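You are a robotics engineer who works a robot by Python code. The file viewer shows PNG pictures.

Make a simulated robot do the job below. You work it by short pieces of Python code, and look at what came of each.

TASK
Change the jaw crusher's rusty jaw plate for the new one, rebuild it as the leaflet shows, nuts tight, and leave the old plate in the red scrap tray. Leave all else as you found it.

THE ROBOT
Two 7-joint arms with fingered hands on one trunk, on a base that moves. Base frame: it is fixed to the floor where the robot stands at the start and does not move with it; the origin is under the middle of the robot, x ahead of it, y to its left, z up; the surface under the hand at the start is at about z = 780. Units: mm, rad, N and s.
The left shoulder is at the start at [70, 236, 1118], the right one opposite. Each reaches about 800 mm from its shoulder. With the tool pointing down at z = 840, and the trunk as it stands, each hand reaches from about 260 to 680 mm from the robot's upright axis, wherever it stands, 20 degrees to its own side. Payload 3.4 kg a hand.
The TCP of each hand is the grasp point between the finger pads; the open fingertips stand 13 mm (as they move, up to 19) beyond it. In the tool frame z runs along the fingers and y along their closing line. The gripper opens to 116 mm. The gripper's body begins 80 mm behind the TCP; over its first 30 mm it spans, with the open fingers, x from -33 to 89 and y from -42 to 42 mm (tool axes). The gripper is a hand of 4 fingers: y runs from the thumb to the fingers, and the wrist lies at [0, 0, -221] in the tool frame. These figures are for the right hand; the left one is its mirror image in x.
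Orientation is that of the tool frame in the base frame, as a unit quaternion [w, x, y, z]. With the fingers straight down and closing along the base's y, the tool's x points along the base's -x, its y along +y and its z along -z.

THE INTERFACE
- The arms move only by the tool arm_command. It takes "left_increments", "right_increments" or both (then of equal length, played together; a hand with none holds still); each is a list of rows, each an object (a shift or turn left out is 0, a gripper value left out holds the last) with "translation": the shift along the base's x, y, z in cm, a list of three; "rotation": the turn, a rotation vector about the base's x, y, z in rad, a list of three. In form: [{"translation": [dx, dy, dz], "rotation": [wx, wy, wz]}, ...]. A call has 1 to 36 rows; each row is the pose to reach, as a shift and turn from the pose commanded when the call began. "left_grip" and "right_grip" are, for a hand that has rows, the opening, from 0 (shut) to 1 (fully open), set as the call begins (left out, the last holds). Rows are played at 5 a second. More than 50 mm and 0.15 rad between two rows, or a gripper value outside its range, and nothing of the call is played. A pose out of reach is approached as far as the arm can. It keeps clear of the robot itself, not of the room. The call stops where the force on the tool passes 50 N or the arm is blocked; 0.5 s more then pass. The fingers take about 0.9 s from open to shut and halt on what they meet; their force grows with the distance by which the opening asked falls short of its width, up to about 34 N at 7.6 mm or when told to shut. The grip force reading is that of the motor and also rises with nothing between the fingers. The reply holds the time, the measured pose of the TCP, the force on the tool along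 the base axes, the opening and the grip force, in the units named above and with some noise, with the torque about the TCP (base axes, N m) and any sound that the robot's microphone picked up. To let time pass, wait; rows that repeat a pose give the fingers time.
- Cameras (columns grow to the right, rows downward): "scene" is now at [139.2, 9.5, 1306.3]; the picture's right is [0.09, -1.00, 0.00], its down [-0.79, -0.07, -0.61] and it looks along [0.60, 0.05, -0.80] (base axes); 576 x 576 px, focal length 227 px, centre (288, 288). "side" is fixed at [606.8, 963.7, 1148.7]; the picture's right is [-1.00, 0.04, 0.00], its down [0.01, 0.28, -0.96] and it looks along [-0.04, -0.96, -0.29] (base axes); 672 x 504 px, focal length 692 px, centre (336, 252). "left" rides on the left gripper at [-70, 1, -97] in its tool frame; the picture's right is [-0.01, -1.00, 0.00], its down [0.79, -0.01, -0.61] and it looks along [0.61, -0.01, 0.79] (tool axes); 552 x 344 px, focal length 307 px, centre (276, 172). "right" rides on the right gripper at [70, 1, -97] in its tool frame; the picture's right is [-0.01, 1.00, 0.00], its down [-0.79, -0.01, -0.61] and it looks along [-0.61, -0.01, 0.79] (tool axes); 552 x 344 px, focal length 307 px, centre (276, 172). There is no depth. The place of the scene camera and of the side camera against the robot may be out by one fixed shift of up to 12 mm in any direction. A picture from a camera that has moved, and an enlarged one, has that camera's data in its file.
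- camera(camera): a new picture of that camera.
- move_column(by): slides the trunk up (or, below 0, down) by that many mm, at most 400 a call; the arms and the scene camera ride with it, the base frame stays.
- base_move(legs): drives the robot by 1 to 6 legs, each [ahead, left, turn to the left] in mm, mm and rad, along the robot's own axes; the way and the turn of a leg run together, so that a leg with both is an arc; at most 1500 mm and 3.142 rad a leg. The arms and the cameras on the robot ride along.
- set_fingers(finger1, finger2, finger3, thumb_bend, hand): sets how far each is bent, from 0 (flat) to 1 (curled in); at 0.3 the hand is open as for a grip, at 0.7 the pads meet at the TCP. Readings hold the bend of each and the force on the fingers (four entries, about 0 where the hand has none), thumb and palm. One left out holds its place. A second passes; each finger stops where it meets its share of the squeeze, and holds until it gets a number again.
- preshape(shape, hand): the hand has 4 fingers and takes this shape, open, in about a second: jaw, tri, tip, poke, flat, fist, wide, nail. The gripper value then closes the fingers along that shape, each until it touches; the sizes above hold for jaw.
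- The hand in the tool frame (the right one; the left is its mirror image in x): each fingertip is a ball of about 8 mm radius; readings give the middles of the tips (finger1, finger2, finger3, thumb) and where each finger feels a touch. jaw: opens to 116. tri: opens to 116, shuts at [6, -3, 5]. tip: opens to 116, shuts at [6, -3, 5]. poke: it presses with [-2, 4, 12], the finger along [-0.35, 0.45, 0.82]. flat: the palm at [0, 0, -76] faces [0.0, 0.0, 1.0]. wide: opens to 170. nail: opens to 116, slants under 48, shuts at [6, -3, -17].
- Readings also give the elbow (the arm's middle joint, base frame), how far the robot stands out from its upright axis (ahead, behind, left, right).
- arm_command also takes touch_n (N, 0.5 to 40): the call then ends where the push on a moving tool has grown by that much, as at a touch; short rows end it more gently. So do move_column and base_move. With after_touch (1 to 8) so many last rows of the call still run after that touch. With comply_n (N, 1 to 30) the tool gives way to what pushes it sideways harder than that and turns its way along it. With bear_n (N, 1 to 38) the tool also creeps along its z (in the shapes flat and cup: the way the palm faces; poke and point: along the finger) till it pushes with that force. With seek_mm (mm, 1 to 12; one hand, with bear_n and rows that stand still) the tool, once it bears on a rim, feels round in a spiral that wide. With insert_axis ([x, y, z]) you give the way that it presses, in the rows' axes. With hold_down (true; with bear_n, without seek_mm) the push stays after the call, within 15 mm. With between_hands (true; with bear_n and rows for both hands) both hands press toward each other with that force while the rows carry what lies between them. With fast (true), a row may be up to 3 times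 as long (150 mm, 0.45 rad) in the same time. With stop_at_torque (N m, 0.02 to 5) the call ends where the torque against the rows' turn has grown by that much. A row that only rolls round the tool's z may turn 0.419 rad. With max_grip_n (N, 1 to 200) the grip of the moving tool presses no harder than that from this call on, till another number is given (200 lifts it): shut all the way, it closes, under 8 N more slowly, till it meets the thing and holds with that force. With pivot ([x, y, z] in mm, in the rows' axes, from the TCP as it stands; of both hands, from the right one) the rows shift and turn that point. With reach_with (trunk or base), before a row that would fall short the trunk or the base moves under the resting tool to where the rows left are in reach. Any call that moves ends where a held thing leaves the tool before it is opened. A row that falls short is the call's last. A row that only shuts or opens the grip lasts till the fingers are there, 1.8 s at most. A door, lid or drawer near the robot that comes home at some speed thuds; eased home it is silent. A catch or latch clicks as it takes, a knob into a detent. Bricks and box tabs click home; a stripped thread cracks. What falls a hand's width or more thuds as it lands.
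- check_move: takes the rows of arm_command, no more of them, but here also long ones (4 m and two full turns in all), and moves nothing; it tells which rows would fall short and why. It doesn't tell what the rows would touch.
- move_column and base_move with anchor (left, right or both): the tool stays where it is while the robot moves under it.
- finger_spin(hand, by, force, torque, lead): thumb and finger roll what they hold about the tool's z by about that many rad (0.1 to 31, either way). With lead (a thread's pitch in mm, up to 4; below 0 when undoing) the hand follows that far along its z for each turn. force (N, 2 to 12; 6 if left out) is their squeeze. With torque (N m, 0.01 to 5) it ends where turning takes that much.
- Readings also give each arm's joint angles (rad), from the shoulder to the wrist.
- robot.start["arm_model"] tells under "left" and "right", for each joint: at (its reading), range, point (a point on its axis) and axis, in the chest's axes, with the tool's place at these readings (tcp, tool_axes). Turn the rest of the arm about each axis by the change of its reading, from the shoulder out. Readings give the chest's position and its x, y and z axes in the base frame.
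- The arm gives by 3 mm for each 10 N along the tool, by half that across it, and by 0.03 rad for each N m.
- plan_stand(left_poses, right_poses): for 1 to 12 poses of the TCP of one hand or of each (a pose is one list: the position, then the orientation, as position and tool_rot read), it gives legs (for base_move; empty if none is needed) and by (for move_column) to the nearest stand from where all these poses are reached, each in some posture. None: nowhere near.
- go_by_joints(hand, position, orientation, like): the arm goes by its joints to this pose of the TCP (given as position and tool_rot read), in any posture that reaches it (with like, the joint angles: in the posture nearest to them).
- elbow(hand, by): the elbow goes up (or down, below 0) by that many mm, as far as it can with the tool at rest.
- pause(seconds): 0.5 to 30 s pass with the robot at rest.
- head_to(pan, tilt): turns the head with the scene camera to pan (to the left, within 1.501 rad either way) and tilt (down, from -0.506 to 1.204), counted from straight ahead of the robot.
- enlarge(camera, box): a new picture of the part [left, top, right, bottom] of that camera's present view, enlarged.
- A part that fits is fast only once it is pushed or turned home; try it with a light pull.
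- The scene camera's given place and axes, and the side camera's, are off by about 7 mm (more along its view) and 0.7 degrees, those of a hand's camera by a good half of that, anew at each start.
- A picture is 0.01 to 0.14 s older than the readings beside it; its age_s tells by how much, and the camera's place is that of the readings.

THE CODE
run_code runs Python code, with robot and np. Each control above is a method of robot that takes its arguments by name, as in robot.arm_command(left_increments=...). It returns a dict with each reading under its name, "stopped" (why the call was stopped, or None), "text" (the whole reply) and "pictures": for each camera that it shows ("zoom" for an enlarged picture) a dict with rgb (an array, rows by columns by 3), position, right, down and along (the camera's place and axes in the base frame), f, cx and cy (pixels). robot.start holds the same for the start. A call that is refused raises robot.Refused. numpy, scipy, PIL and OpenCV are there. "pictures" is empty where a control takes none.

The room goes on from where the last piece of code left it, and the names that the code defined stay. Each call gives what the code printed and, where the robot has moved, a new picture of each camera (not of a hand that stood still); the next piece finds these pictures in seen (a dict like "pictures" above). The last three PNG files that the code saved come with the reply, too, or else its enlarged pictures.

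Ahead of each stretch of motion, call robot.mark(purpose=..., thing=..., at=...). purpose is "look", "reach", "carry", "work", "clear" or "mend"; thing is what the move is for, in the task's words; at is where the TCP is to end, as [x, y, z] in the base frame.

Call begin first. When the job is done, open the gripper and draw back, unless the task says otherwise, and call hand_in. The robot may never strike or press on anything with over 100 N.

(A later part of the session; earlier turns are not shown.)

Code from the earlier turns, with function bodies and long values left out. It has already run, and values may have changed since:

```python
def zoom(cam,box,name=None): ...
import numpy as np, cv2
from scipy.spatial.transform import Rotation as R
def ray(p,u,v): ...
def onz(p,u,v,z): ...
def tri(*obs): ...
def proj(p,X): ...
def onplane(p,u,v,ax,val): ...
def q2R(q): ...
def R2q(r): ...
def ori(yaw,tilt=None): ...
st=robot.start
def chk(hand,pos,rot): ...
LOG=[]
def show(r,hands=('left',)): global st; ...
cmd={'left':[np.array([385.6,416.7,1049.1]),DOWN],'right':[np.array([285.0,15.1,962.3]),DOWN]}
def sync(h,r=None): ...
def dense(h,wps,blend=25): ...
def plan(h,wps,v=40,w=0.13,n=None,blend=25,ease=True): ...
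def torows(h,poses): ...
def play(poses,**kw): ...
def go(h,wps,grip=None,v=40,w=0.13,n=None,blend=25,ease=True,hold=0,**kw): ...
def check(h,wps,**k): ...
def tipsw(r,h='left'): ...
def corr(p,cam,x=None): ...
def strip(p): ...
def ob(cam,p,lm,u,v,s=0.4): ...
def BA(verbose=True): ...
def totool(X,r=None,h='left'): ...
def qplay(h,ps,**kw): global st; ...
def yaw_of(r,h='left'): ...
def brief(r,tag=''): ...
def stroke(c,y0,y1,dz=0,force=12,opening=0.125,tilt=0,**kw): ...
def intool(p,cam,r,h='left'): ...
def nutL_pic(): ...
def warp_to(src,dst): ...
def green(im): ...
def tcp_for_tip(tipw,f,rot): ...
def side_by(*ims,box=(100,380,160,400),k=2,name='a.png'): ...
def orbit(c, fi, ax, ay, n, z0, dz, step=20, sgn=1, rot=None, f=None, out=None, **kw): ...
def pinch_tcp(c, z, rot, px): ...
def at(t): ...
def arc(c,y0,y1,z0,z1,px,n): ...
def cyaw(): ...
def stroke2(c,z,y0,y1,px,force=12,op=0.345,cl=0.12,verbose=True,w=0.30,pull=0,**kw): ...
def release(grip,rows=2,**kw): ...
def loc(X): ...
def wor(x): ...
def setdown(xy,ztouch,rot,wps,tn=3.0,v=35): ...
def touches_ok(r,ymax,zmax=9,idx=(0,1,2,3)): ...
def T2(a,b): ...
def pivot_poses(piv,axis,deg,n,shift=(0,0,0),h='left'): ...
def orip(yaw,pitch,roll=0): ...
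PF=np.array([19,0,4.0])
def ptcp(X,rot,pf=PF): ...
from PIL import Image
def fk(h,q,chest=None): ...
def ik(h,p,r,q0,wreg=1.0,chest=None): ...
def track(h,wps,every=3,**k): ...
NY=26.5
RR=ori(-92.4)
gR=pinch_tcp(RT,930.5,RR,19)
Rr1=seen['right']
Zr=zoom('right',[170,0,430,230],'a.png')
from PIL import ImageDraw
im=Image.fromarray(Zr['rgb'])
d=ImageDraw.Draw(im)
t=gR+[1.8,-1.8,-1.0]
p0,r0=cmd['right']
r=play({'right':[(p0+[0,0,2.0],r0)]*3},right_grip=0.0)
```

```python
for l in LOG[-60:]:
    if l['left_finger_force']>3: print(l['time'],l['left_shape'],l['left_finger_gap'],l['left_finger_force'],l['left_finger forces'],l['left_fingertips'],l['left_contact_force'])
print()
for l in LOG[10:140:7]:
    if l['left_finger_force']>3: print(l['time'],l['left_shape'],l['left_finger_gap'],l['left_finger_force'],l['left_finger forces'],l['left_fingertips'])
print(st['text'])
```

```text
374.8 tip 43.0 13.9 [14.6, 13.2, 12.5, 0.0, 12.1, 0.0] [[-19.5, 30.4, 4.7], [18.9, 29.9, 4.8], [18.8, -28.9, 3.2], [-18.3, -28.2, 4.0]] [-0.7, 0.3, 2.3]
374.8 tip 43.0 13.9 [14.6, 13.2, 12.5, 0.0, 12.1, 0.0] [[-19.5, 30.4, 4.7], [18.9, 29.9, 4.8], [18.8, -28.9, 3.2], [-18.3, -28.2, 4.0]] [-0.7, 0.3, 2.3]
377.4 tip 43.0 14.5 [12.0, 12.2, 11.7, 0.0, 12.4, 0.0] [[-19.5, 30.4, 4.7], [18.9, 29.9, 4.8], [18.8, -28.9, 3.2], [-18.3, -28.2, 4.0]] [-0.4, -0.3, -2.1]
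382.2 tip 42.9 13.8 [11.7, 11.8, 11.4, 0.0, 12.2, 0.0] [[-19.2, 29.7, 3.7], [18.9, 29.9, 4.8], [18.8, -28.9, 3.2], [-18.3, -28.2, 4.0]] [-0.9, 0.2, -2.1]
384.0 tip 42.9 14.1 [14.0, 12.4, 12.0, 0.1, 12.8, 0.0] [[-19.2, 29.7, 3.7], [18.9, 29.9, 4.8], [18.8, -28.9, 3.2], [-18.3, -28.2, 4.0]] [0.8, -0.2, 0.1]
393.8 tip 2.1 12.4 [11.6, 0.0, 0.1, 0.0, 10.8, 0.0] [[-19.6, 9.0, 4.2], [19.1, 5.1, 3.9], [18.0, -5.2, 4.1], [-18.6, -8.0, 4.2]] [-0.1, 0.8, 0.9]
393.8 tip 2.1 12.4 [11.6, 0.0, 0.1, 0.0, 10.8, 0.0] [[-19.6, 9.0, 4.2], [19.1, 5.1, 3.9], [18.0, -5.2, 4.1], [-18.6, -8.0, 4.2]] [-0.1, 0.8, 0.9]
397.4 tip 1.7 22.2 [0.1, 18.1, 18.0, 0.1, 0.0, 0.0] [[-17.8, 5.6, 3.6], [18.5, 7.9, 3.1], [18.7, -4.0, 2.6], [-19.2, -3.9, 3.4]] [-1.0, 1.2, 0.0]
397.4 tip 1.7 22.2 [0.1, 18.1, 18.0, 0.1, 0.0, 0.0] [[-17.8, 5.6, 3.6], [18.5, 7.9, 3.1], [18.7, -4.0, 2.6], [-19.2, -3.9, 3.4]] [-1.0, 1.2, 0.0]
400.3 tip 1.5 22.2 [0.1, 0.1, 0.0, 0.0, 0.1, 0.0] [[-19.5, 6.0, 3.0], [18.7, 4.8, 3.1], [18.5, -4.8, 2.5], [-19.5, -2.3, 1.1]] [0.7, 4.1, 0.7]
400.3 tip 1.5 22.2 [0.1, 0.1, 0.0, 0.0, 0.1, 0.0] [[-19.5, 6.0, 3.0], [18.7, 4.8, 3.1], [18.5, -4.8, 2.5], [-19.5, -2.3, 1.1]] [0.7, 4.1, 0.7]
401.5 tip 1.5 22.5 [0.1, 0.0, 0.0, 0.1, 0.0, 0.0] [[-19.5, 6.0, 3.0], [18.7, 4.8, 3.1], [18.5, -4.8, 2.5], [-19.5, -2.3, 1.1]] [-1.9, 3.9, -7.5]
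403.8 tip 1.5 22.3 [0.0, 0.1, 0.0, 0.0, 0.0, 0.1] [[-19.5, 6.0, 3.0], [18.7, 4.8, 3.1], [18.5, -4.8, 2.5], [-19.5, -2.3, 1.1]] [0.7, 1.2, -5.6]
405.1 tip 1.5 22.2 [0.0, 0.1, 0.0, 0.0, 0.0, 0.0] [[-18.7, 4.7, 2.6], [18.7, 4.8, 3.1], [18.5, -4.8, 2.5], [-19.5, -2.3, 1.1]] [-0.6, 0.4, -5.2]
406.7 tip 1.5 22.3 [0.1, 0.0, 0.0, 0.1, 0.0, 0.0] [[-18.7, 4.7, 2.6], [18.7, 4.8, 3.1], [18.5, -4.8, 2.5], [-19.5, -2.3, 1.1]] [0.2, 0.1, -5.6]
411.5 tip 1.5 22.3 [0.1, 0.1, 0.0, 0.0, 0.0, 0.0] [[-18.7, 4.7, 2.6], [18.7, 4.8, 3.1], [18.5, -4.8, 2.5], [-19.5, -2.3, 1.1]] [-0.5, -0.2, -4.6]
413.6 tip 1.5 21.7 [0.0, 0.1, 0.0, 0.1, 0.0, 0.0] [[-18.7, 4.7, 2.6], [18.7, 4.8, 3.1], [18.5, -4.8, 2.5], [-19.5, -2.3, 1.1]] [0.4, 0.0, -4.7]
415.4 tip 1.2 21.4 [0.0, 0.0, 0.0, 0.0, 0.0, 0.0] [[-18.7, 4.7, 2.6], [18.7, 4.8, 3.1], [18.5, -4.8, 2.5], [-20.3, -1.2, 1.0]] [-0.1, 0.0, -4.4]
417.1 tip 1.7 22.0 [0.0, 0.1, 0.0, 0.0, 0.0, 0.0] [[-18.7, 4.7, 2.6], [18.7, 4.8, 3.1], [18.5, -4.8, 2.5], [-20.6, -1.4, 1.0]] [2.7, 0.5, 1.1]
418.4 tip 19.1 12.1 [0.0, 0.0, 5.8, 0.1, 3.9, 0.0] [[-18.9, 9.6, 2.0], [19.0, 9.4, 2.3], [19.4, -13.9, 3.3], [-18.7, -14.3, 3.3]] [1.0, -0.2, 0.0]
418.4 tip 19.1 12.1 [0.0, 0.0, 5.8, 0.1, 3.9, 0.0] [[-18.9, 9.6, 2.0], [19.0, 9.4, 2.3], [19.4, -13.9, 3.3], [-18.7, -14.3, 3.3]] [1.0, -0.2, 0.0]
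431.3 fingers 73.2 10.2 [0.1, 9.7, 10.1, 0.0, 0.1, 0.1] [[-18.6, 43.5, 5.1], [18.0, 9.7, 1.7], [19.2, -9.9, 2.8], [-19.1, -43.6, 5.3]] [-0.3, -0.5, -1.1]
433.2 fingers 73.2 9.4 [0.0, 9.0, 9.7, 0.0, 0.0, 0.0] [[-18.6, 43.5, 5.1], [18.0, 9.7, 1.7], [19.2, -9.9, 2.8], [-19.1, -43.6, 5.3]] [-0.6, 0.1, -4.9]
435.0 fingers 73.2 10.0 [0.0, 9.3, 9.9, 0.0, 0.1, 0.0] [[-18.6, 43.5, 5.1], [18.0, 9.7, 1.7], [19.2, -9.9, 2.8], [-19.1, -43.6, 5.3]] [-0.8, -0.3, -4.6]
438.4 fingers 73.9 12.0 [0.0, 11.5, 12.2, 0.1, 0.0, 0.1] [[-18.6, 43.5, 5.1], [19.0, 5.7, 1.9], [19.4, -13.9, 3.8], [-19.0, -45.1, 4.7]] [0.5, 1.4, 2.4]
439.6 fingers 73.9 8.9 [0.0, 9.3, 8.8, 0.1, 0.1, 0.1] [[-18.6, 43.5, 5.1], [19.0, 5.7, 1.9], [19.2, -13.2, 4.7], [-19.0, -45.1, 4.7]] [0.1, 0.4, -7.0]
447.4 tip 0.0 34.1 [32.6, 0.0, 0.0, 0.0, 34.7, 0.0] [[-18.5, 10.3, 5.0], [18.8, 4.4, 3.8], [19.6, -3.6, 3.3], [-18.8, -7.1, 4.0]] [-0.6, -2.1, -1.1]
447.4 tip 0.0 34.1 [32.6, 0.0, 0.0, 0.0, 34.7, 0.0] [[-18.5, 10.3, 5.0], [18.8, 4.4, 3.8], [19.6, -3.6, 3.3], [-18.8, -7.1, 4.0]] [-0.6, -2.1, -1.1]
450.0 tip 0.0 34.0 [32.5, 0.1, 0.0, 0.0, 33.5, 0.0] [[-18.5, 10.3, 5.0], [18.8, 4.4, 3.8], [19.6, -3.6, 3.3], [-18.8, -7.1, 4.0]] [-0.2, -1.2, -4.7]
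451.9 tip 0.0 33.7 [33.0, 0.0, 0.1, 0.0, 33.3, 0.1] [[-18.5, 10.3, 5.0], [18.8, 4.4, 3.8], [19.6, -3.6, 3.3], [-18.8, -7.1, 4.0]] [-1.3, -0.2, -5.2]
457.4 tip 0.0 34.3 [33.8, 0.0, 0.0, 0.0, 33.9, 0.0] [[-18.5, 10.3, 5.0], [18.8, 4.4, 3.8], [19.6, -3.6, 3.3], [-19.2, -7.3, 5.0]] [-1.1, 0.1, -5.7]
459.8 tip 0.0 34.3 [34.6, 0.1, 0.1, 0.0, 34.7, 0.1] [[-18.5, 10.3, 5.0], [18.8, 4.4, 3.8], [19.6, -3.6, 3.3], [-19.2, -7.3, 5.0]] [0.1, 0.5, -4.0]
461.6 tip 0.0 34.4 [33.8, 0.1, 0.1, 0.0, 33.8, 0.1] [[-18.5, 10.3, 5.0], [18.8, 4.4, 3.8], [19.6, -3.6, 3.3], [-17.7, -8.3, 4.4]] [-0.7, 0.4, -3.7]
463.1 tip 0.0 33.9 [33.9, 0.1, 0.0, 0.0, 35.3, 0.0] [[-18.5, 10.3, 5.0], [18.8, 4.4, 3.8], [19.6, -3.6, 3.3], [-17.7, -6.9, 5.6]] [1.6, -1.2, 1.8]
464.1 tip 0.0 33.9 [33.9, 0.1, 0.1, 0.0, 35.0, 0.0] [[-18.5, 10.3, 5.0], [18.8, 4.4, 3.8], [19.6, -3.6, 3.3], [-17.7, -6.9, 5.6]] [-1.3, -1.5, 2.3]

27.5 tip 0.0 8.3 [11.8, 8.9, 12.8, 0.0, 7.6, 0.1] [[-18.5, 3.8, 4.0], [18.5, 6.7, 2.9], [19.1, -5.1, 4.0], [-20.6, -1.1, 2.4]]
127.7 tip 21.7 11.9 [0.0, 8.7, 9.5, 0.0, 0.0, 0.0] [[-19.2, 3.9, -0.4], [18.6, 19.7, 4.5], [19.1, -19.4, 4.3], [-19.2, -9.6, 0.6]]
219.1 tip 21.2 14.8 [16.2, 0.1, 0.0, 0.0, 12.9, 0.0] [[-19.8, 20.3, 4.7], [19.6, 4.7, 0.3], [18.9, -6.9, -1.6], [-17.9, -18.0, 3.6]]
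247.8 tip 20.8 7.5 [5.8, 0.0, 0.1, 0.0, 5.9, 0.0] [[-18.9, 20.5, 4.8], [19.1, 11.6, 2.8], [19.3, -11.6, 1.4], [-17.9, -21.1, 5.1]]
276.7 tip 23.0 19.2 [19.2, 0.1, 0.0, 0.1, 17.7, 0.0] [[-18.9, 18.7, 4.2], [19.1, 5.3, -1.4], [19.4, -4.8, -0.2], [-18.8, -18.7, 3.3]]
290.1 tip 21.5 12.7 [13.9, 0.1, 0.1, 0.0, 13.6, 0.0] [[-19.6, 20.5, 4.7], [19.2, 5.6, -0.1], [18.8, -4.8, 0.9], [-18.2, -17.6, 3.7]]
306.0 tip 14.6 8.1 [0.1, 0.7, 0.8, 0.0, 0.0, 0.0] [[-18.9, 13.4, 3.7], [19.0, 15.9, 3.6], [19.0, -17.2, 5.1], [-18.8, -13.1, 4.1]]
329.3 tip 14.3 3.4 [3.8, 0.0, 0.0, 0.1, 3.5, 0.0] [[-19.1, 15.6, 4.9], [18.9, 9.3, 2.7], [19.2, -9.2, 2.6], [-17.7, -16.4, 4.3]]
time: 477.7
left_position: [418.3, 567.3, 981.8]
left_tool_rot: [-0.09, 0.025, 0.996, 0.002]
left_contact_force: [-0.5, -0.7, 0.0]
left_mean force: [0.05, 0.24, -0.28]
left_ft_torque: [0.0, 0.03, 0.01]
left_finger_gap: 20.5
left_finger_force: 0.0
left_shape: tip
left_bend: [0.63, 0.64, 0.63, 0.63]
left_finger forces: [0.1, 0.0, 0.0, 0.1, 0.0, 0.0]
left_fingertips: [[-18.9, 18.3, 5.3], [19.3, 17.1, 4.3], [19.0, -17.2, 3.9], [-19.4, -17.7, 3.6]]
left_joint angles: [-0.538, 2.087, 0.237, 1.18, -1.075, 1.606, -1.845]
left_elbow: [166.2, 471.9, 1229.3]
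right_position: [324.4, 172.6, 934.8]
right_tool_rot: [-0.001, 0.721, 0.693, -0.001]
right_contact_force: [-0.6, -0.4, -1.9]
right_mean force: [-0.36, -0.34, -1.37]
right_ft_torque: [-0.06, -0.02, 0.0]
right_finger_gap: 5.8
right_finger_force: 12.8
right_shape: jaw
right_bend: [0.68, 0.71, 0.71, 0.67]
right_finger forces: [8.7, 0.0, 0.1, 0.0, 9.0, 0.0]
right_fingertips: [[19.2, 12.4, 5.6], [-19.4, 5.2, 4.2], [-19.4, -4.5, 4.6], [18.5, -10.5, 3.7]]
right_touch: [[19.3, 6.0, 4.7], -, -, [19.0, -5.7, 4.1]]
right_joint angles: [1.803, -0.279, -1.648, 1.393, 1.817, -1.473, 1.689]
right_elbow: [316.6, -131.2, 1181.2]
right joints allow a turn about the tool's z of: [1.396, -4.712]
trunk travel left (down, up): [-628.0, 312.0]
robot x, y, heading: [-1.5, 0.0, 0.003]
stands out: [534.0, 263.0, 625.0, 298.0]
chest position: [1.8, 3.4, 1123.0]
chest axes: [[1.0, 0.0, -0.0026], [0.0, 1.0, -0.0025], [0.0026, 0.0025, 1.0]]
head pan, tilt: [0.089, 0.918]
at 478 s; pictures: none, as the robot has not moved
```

```python
p0,r0=cmd['right']
r=play({'right':[(p0.copy(),r0)]*2},right_grip=0.0,max_grip_n=200)
print(r.get('right_touch'))
```

```text
t 478.7 stopped: None
right pos [324.4, 172.7, 934.6] rot(deg) [ -0.1   0.1 -92.3] F [-0.9, -0.4, -2.7] T [-0.05, 0.0, 0.03] gap 6.5 ff 21.0 [16.7, 0.0, 0.1, 0.0, 17.1, 0.0]
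   tips [[19.3, 10.8, 3.6], [-19.2, 5.3, 2.6], [-19.4, -4.5, 4.6], [18.5, -10.5, 3.7]]
   > left_mean force: [-0.24, -0.07, 0.08]
   > right_mean force: [-0.01, -0.09, -2.44]
   > right_touch: [[19.3, 6.6, 2.8], -, -, [19.2, -6.5, 3.8]]
   > right joints allow a turn about the tool's z of: [1.396, -4.712]
[[19.3, 6.6, 2.8], None, None, [19.2, -6.5, 3.8]]
at 479 s; pictures: scene, side
```

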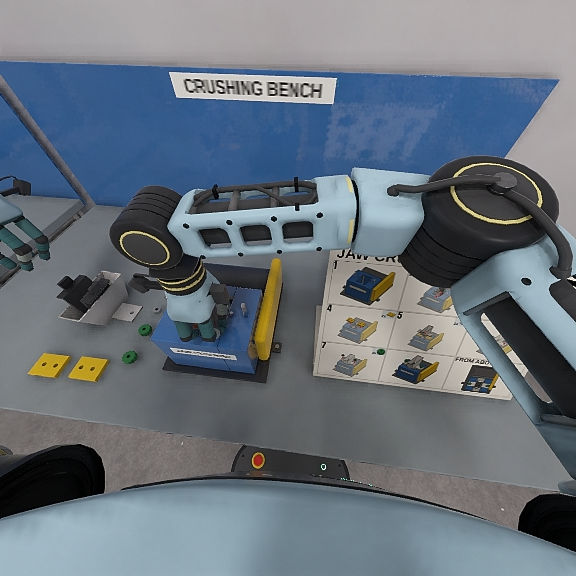

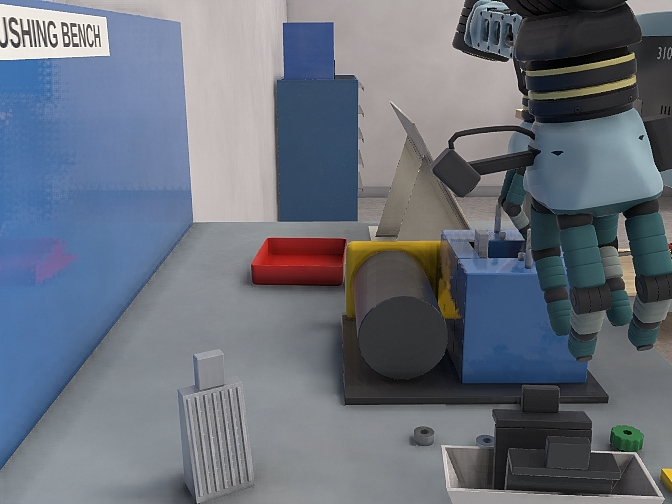

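```python
RUST1=robot.camera(camera='right')['pictures']['right']
p0,r0=cmd['right']
robot.mark(purpose='carry',thing='rusty jaw plate',at=[598,-175,897])
r=go('right',[(p0+[1.0,0,55],r0)],v=11)
RUST2=r['pictures']['right']
side_by(RUST1['rgb'],RUST2['rgb'],box=(0,260,160,400),k=3)
```

```text
t 481.2 stopped: None
right pos [325.6, 172.5, 990.3] rot(deg) [ -0.4  -0.1 -92.4] F [0.4, -0.2, -12.2] T [-0.22, -0.05, -0.01] gap 6.4 ff 34.0 [30.3, 0.1, 0.1, 0.1, 29.2, 0.0]
   tips [[19.3, 10.8, 3.6], [-19.2, 5.3, 2.6], [-18.5, -2.9, 3.4], [19.4, -9.6, 3.4]]
   > right_touch: [[19.2, 5.5, 4.0], -, -, [18.4, -6.3, 3.3]]
   > right joints allow a turn about the tool's z of: [1.396, -4.712]
Traceback (most recent call last):
  File "code121", line 6, in <module>
    RUST2=r['pictures']['right']
          ~~~~~~~~~~~~~^^^^^^^^^
KeyError: 'right'
at 481 s; pictures: scene, right, side
```

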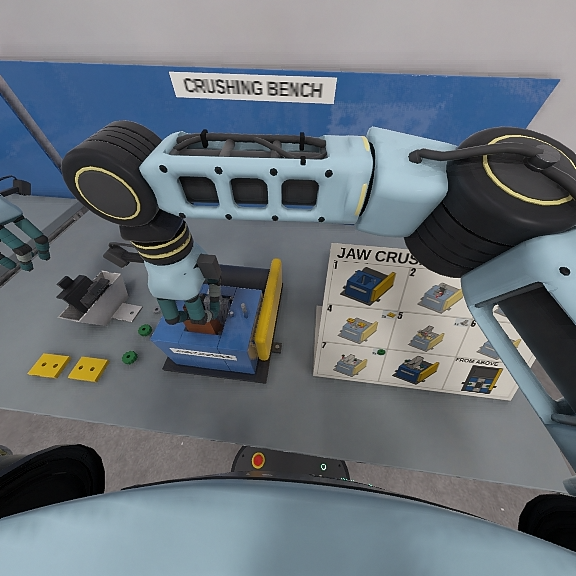

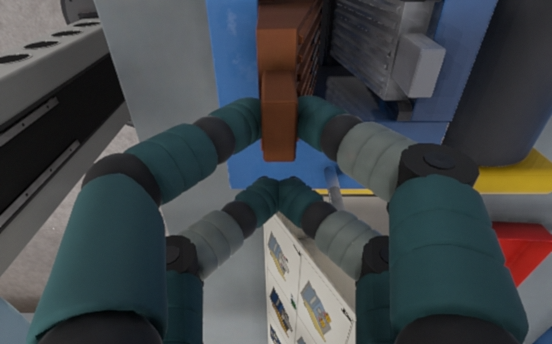

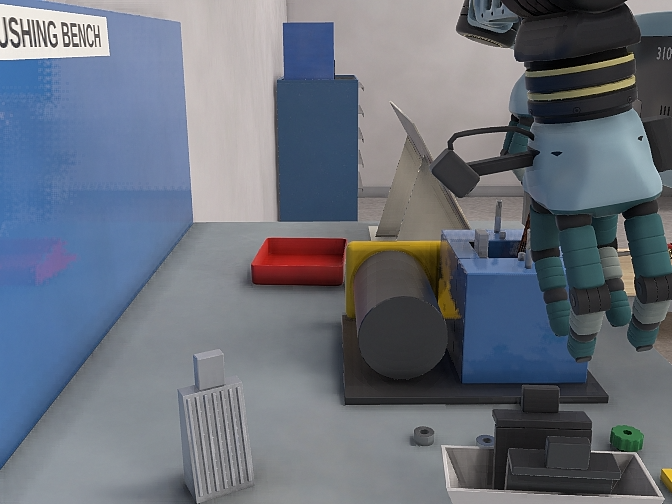

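```python
RUST2=seen['right']
p0,r0=cmd['right']
w=[(np.array([p0[0]+1,p0[1],1092.]),r0,28),(np.array([480,62,1090.]),r0,60),(np.array([566,-25,1062.]),r0,50),(np.array([602,-175,975.]),r0)]
c=check('right',w,v=36);print(c)
if 'every row' in c: r=go('right',w,v=36)
print(r['right_joint angles'],r['right_elbow'],r['chest position'])
RUST3=robot.camera(camera='right')['pictures']['right']
side_by(RUST1['rgb'],RUST2['rgb'],RUST3['rgb'],box=(0,260,200,360),k=3)
```

```text
every row is in reach
right fingertips at the last pose, as now bent (base frame): [[612.0, -155.0, 971.0], [605.0, -193.0, 972.0], [596.0, -192.0, 972.0], [591.0, -154.0, 972.0]]
t 486.2 stopped: None
right pos [601.6, -174.4, 974.3] rot(deg) [ -0.5  -0.1 -92.4] F [0.6, -0.3, -10.7] T [-0.21, -0.03, 0.02] gap 6.7 ff 34.2 [31.1, 0.1, 0.1, 0.0, 30.2, 0.0]
   tips [[19.5, 11.6, 4.7], [-19.2, 5.3, 2.6], [-18.5, -2.9, 3.4], [19.4, -9.6, 3.4]]
   > right_touch: [[19.0, 6.4, 4.3], -, -, [18.8, -4.5, 3.1]]
   > right joints allow a turn about the tool's z of: [2.443, -3.491]
[1.73, 0.401, -1.609, 0.979, 1.674, -1.674, 0.62] [331.0, -315.8, 1163.5] [5.7, 1.9, 1124.9]
at 486 s; pictures: scene, right, side, a.png
```

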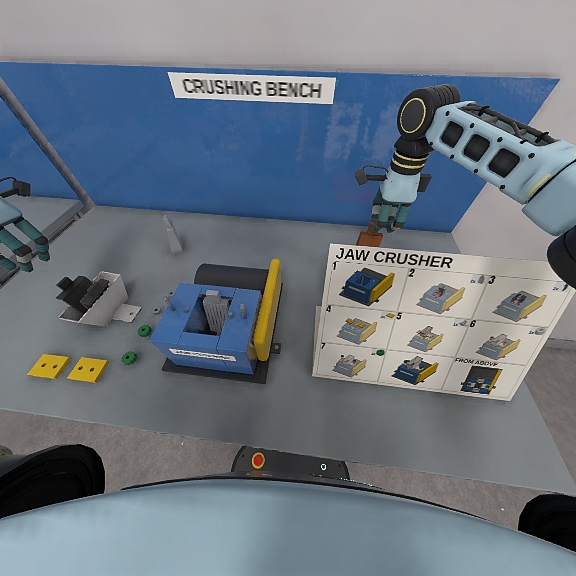

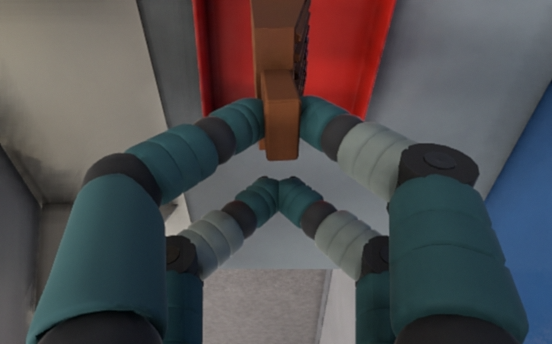

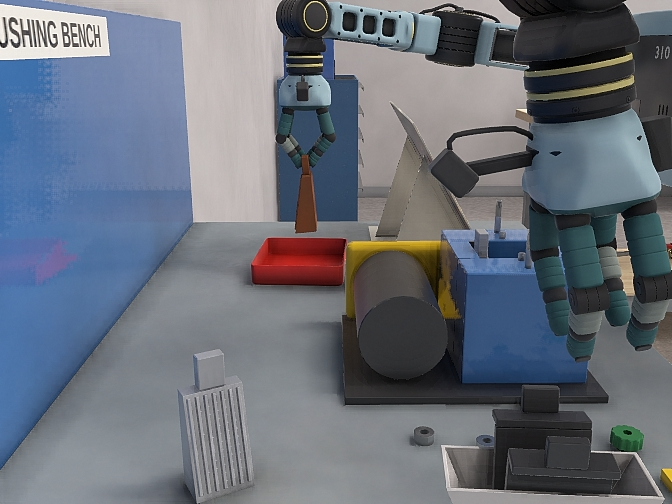

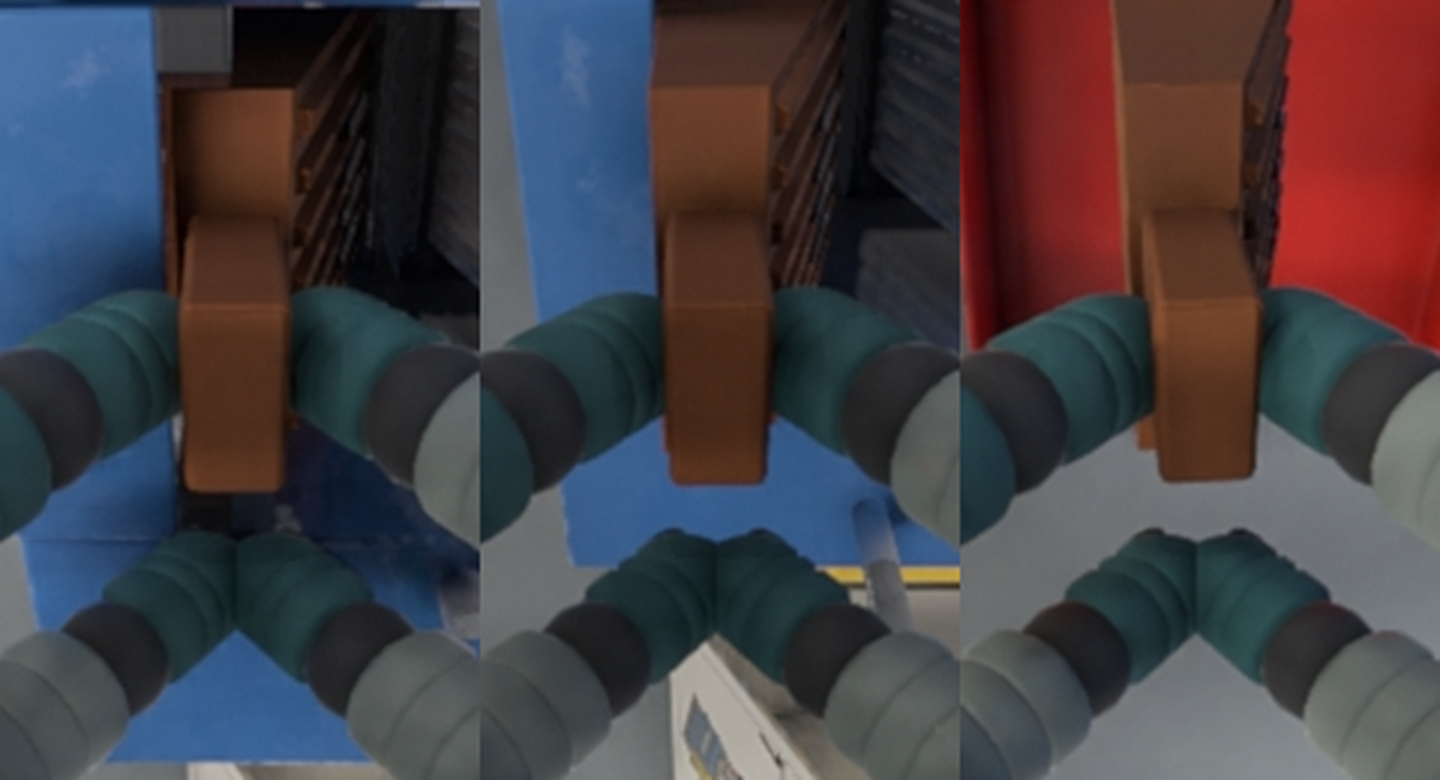

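```python
zs=corr(zoom('side',[270,0,470,150],'a.png'),'side')
zc=corr(zoom('scene',[310,220,390,300],'b.png'),'scene')
sc=corr(seen['scene'],'scene');sd=corr(seen['side'],'side')
X,e=tri((sc,330,243),(sd,391,101));print(X,e)
print(onz(sc,576,262,X[2]))
print([ (n,onplane(sd,u,v,1,-230)) for n,(u,v) in dict(fa=(395,48),fa2=(370,44),fa3=(420,54)).items()])
```

```text
[ 465.1  -37.4 1056.8] [22.5, 22.5]
[ 417.  -405.7 1056.8]
[('fa', array([ 451. , -230. , 1146.2])), ('fa2', array([ 492.9, -230. , 1152.6])), ('fa3', array([ 408.7, -230. , 1136.5]))]
at 486 s; pictures: a.png, b.png
```

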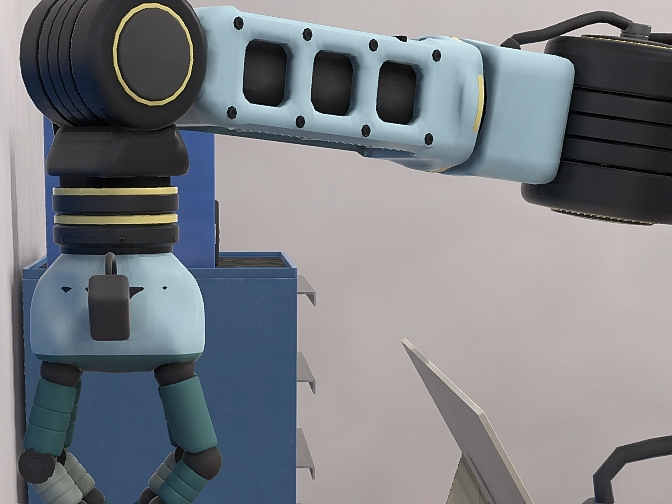

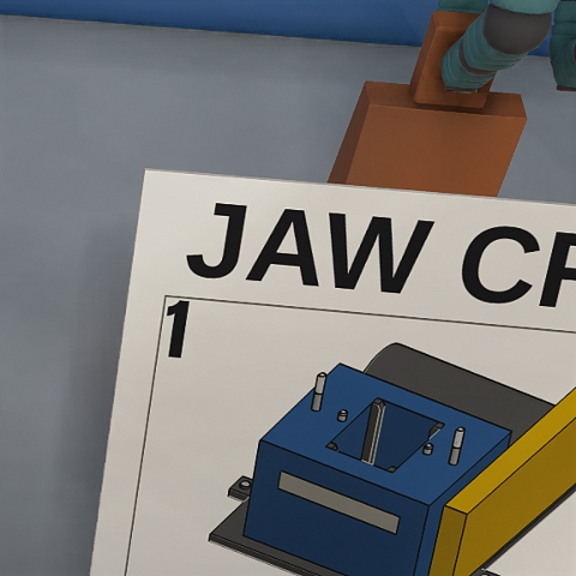

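```python
X,e=tri((zc,146,169),(zs,481,413));print(X,e)
print(onz(zs,403,339,X[2]), onz(sc,576,262,X[2]))
```

```text
[ 447.   -34.4 1042.7] [0.7, 0.7]
[ 429.5 -458.3 1042.7] [ 432.4 -429.  1042.7]
at 486 s; pictures: none, as the robot has not moved
```

```python
p0,r0=cmd['right']
r=go('right',[(np.array([606,-185,910.]),r0)],v=25)
r=go('right',[(np.array([606,-185,890.]),r0)],v=3,ease=False,touch_n=5)
print(r['right_elbow'])
zoom('side',[240,180,380,300],'a.png');
```

```text
t 487.6 stopped: None
right pos [604.5, -183.5, 909.8] rot(deg) [  0.1   0.3 -92.3] F [-1.0, -0.3, -9.9] T [-0.21, 0.0, 0.0] gap 6.3 ff 34.7 [30.1, 0.0, 0.0, 0.0, 29.3, 0.0]
   tips [[19.5, 11.6, 4.7], [-19.2, 5.3, 2.6], [-18.5, -2.9, 3.4], [19.4, -9.6, 3.4]]
   > right_touch: [[18.9, 7.1, 4.2], -, -, [18.3, -5.8, 2.9]]
   > right joints allow a turn about the tool's z of: [2.443, -3.491]
t 489.3 stopped: stopped in row 6 (right hand): the force on the tool changed by as much as was asked; the commanded pose now lies on the row's line, as far along as the tool got
right pos [603.7, -182.3, 900.5] rot(deg) [  0.3   0.3 -92.1] F [-0.8, -0.4, -8.3] T [-0.17, -0.03, -0.03] gap 6.4 ff 34.3 [30.3, 0.0, 0.1, 0.0, 30.0, 0.0]
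   tips [[19.5, 11.6, 4.7], [-19.2, 5.3, 2.6], [-18.5, -2.9, 3.4], [19.4, -9.6, 3.4]]
   > right_touch: [[19.4, 6.9, 3.6], -, -, [18.6, -4.9, 3.6]]
   > right joints allow a turn about the tool's z of: [2.269, -3.491]
   > stopped in row 6 (right hand): the force on the tool changed by as much as was asked; the commanded pose now lies on the row's line, as far along as the tool got
[331.7, -326.8, 1130.7]
at 489 s; pictures: scene, right, side, a.png
```

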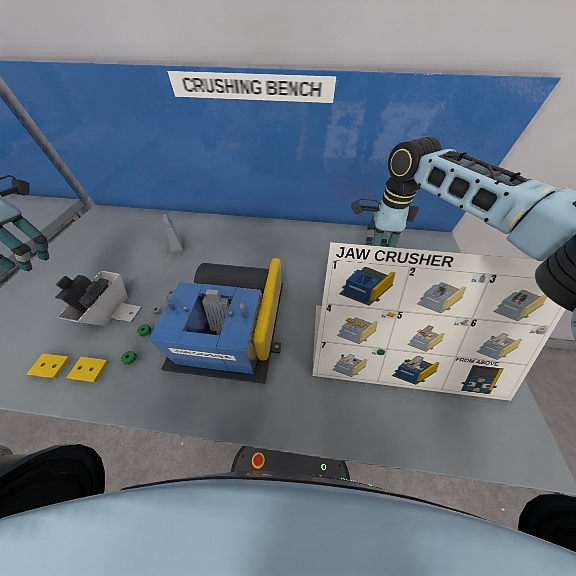

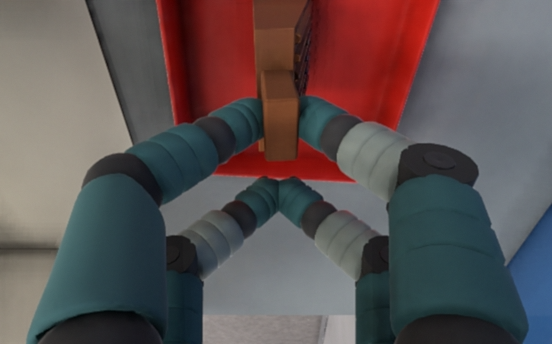

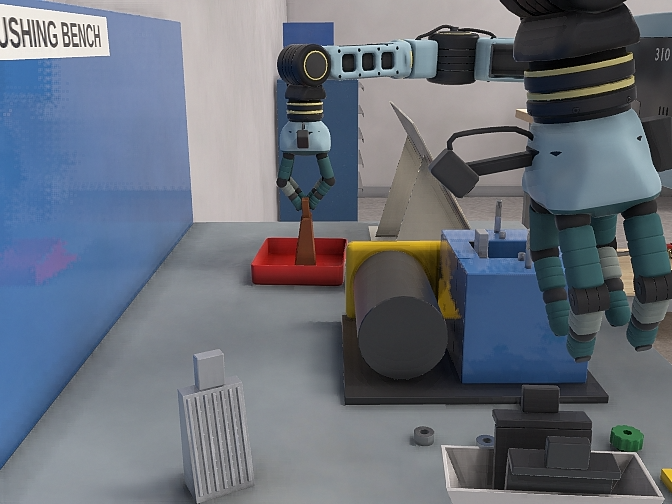

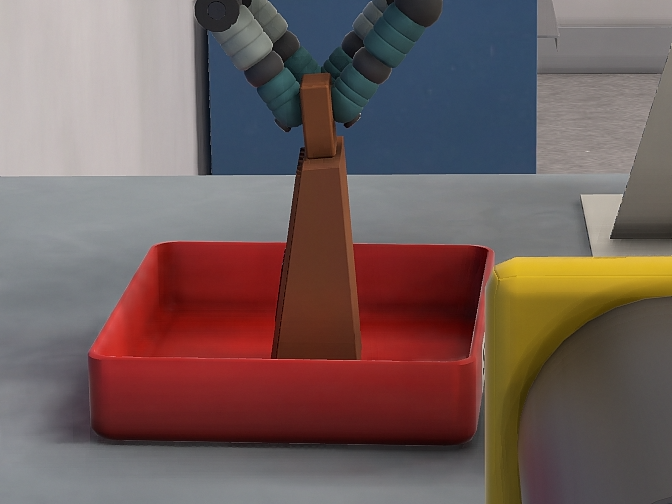

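```python
p0,r0=cmd['right']
r=go('right',[(p0+[-7.5,0,-3.5],r0)],v=3.5,ease=False)
robot.mark(purpose='clear',thing='rusty jaw plate',at=[330,-330,1090])
p0,r0=cmd['right']
r=play({'right':[(p0.copy(),r0)]*2},right_grip=0.32)
if max(r['right_finger forces'])>0.8: r=play({'right':[(p0.copy(),r0)]*1})
zoom('side',[240,180,380,300],'a.png')
w=[(p0+[0,0,70],r0,30),(np.array([545,-215,1100.]),ori(-85),50),(np.array([330,-330,1095.]),ori(-60))]
print(check('right',w))
```

```text
t 490.4 stopped: None
right pos [595.6, -181.8, 898.6] rot(deg) [  0.4   0.3 -92.1] F [-0.7, 0.6, -4.6] T [-0.12, -0.06, 0.01] gap 6.1 ff 34.1 [30.7, 0.1, 0.0, 0.0, 31.0, 0.0]
   tips [[19.1, 10.8, 4.6], [-19.2, 5.3, 2.6], [-18.5, -2.9, 3.4], [19.4, -9.6, 3.4]]
   > right_touch: [[19.0, 5.9, 4.4], -, -, [19.2, -5.4, 3.5]]
   > right joints allow a turn about the tool's z of: [2.269, -3.491]
t 493.4 stopped: None
right pos [596.0, -182.3, 898.8] rot(deg) [  0.3   0.3 -92.3] F [-0.1, 0.4, 1.7] T [0.0, 0.02, 0.01] gap 36.8 ff 0.0 [0.1, 0.0, 0.1, 0.0, 0.1, 0.0]
   tips [[19.5, 27.2, 5.2], [-18.7, 26.4, 5.4], [-19.2, -25.8, 5.0], [18.9, -26.3, 3.6]]
   > left_mean force: [0.1, 0.02, 0.09]
   > right_mean force: [-0.29, 0.15, -1.6]
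   > right joints allow a turn about the tool's z of: [2.269, -3.491]
every row is in reach
right fingertips at the last pose, as now bent (base frame): [[345.0, -301.0, 1089.0], [363.0, -335.0, 1089.0], [318.0, -361.0, 1089.0], [299.0, -328.0, 1090.0]]
at 493 s; pictures: scene, right, side, a.png
```

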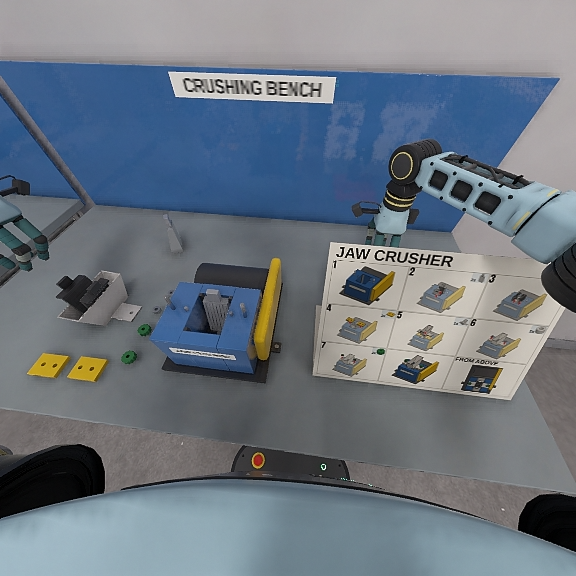

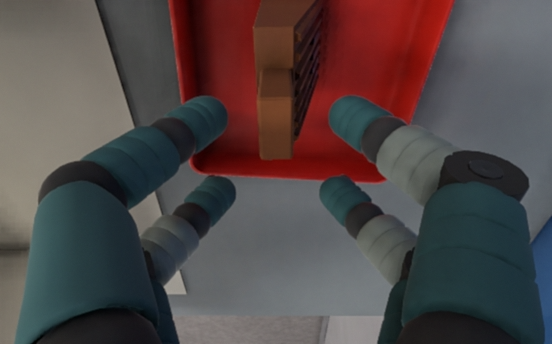

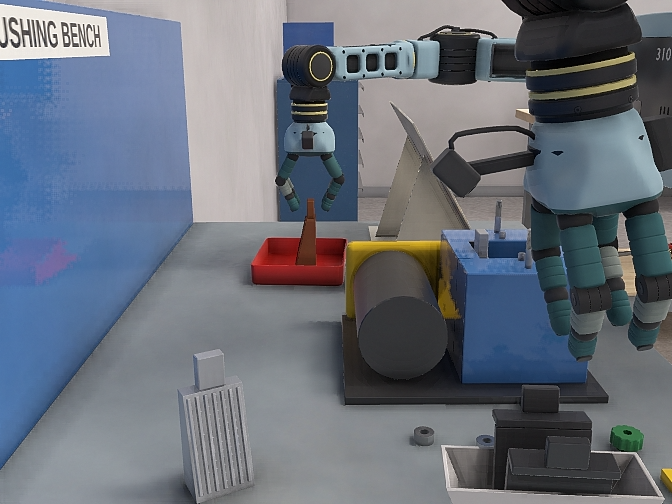

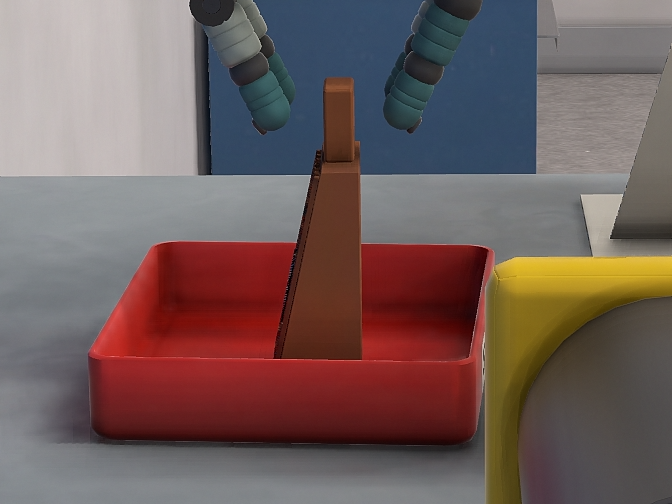

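```python
r=go('right',w,v=42)
PN=-40;RN=orip(NY,PN);NP=np.array([688.1,426.8,889.5]);gN=ptcp(NP,RN,PF)
robot.mark(purpose='reach',thing='new jaw plate',at=[float(x) for x in gN])
pre=gN+np.array([-14,-7,30])
w=[(np.array([560,480,985.]),orip(13,-16),60),(pre,RN)]
c=check('left',w+[(gN,RN)]);print(c)
r=go('left',w,grip=0.27,v=40)
print(r['left_joint angles'],r['left_elbow'],r['chest position'])
```

```text
t 496.7 stopped: None
right pos [331.6, -332.3, 1093.6] rot(deg) [ -0.4  -0.4 -60.4] F [-0.7, 0.2, 0.2] T [-0.01, -0.02, 0.0] gap 37.0 ff 0.1 [0.0, 0.1, 0.1, 0.1, 0.1, 0.0]
   tips [[19.2, 25.5, 4.3], [-18.7, 26.4, 5.4], [-19.2, -25.8, 5.0], [18.9, -26.3, 3.6]]
   > right joints allow a turn about the tool's z of: [2.793, -3.142]
every row is in reach
left fingertips at the last pose, as now bent (base frame): [[705.0, 455.0, 911.0], [679.0, 440.0, 887.0], [695.0, 409.0, 887.0], [721.0, 422.0, 911.0]]
t 499.2 stopped: None
left pos [682.9, 421.5, 931.9] rot(deg) [  9.2 -38.8  25.4] F [-0.3, -0.2, 0.9] T [0.01, 0.01, 0.0] gap 32.2 ff 0.1 [0.0, 0.0, 0.0, 0.0, 0.0, 0.0]
   tips [[-19.0, 23.7, 5.2], [19.2, 24.1, 3.7], [18.5, -23.9, 5.3], [-19.3, -23.4, 4.2]]
   > left joints allow a turn about the tool's z of: [2.443, -3.491]
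[-0.991, 2.503, 0.459, 1.269, -1.531, 0.641, -0.457] [275.0, 389.1, 1221.9] [2.8, 0.5, 1120.7]
at 499 s; pictures: scene, right, left, side
```

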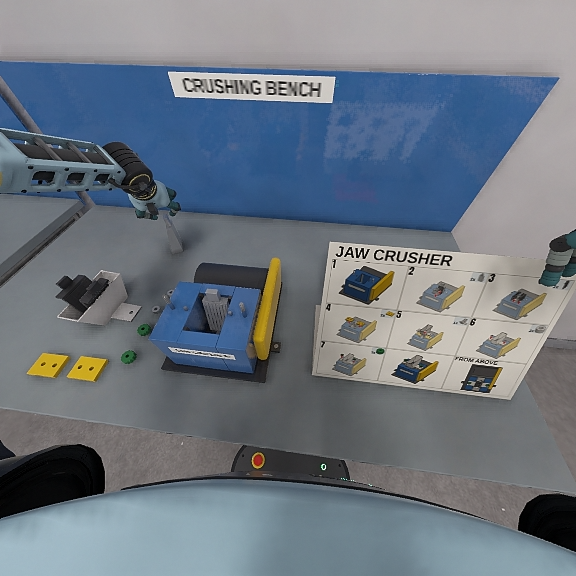

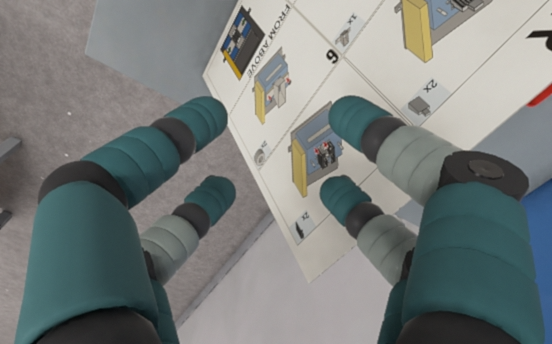

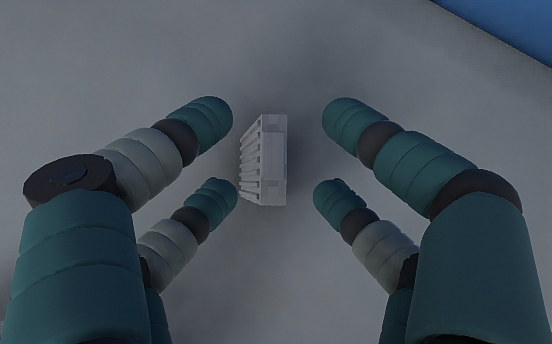

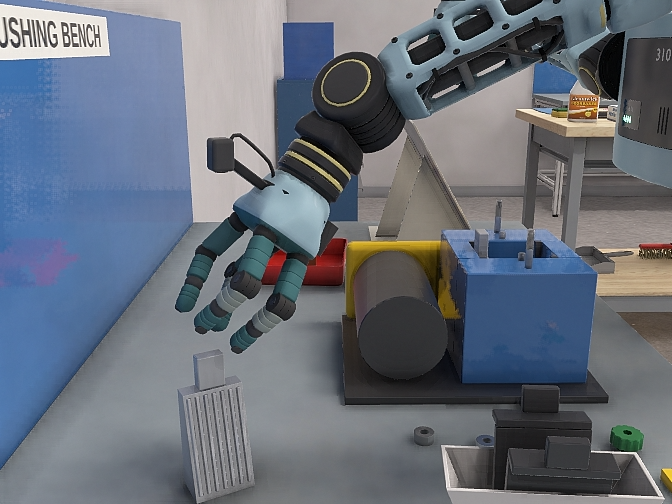

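```python
def overlay(p,polys,tips=None,name='a.png',k=2,gain=1.0):
    im=Image.fromarray(np.clip(p['rgb']*gain,0,255).astype('uint8')).resize((p['rgb'].shape[1]*k,p['rgb'].shape[0]*k),Image.LANCZOS);d=ImageDraw.Draw(im)
    if tips is not None:
        for t in tips:
            u,v=proj(p,t)*k;rad=k*8*p['f']/((t-p['position'])@p['along']);d.ellipse([u-rad,v-rad,u+rad,v+rad],outline='yellow')
    for P in polys: d.line([tuple(proj(p,x)*k) for x in list(P)+[P[0]]],fill='red')
    im.save(name);return im
Rn=R.from_rotvec([0,0,np.radians(NY)])
def rect(c,Rz,a,b,z): return [np.r_[(Rz.apply([sx*a,sy*b,0])+c)[:2],z] for sx,sy in((1,1),(1,-1),(-1,-1),(-1,1))]
zl=corr(zoom('left',[190,80,370,230]),'left')
overlay(zl,[rect(NP,Rn,11.5,5.6,900),rect(NP+Rn.apply([0,-0.8,0]),Rn,26.5,7.2,873)],tipsw(st),'a.png',gain=1.6)
zs=corr(zoom('side',[150,280,310,400]),'side')
overlay(zs,[rect(NP,Rn,11.5,5.6,900)],tipsw(st),'b.png')
EMPTY=zoom('scene',[175,275,255,355],'c.png')
print(cmd['left'][0],st['left_position'])
```

```text
[684.8 425.1 934.8] [682.9, 421.5, 931.9]
at 499 s; pictures: a.png, b.png, c.png
```

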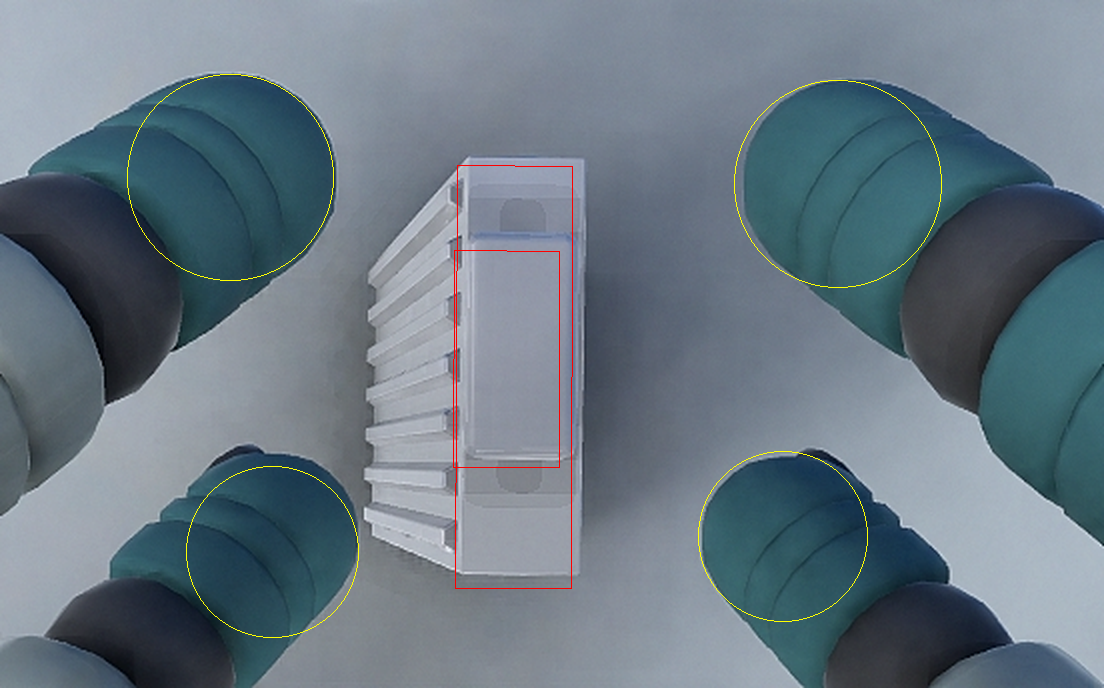

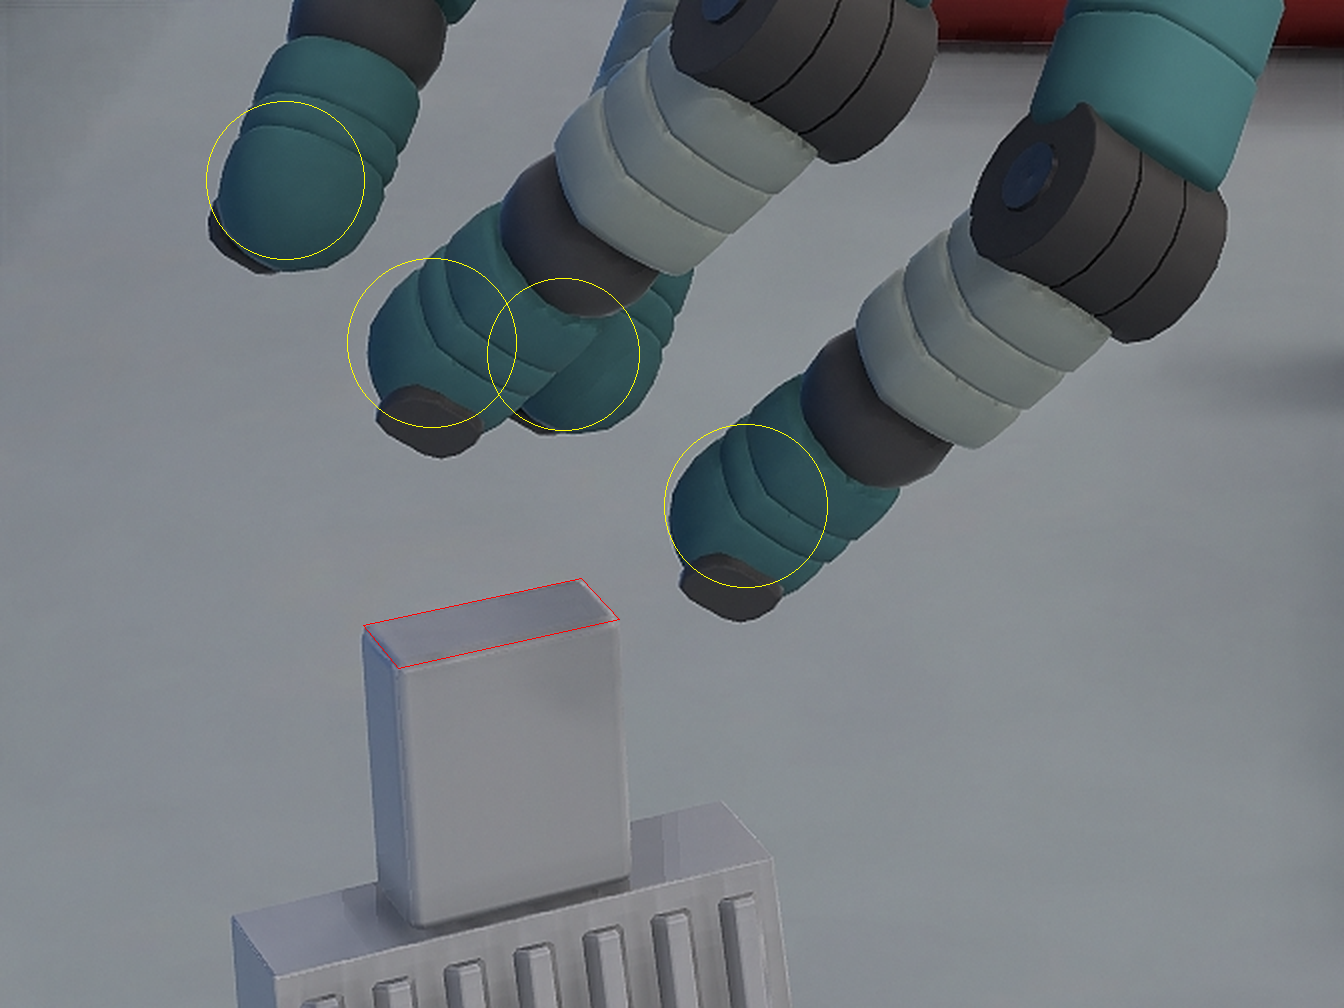

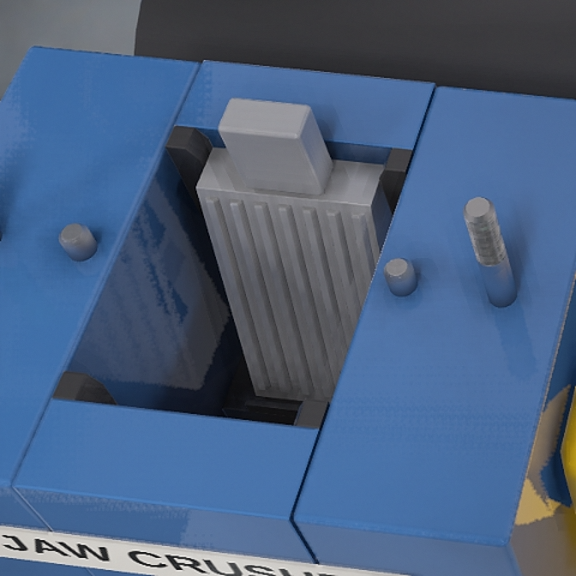

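```python
t=gN+[3,1.8,3]
print(check('left',[(t,RN)]))
r=go('left',[(t+[-2,-1,12],RN,6),(t,RN)],v=9)
zl=corr(zoom('left',[190,80,370,260]),'left')
overlay(zl,[rect(NP,Rn,11.5,5.6,900)],tipsw(st),'a.png',gain=1.6)
zs=corr(zoom('side',[150,300,310,420]),'side')
overlay(zs,[rect(NP,Rn,11.5,5.6,900)],tipsw(st),'b.png')
print(Rn.inv().apply(tipsw(st)-NP),st['left_joint angles'])
```

```text
every row is in reach
left fingertips at the last pose, as now bent (base frame): [[705.0, 462.0, 913.0], [679.0, 449.0, 890.0], [701.0, 406.0, 889.0], [726.0, 419.0, 914.0]]
t 500.8 stopped: None
left pos [700.5, 432.2, 904.9] rot(deg) [  9.1 -38.8  25.2] F [0.3, -0.1, 0.2] T [-0.01, 0.01, -0.01] gap 32.2 ff 0.0 [0.0, 0.0, 0.0, 0.0, 0.1, 0.0]
   tips [[-19.0, 23.7, 5.2], [19.2, 24.1, 3.7], [18.5, -23.9, 5.3], [-19.3, -23.4, 4.2]]
   > left joints allow a turn about the tool's z of: [2.443, -3.491]
[[ 31.6  22.9  23.5]
 [  1.1  23.4   0.3]
 [  2.5 -24.6  -0.5]
 [ 31.  -24.2  24.4]] [-1.147, 2.51, 0.557, 1.114, -1.525, 0.625, -0.531]
at 501 s; pictures: scene, left, side, a.png, b.png
```

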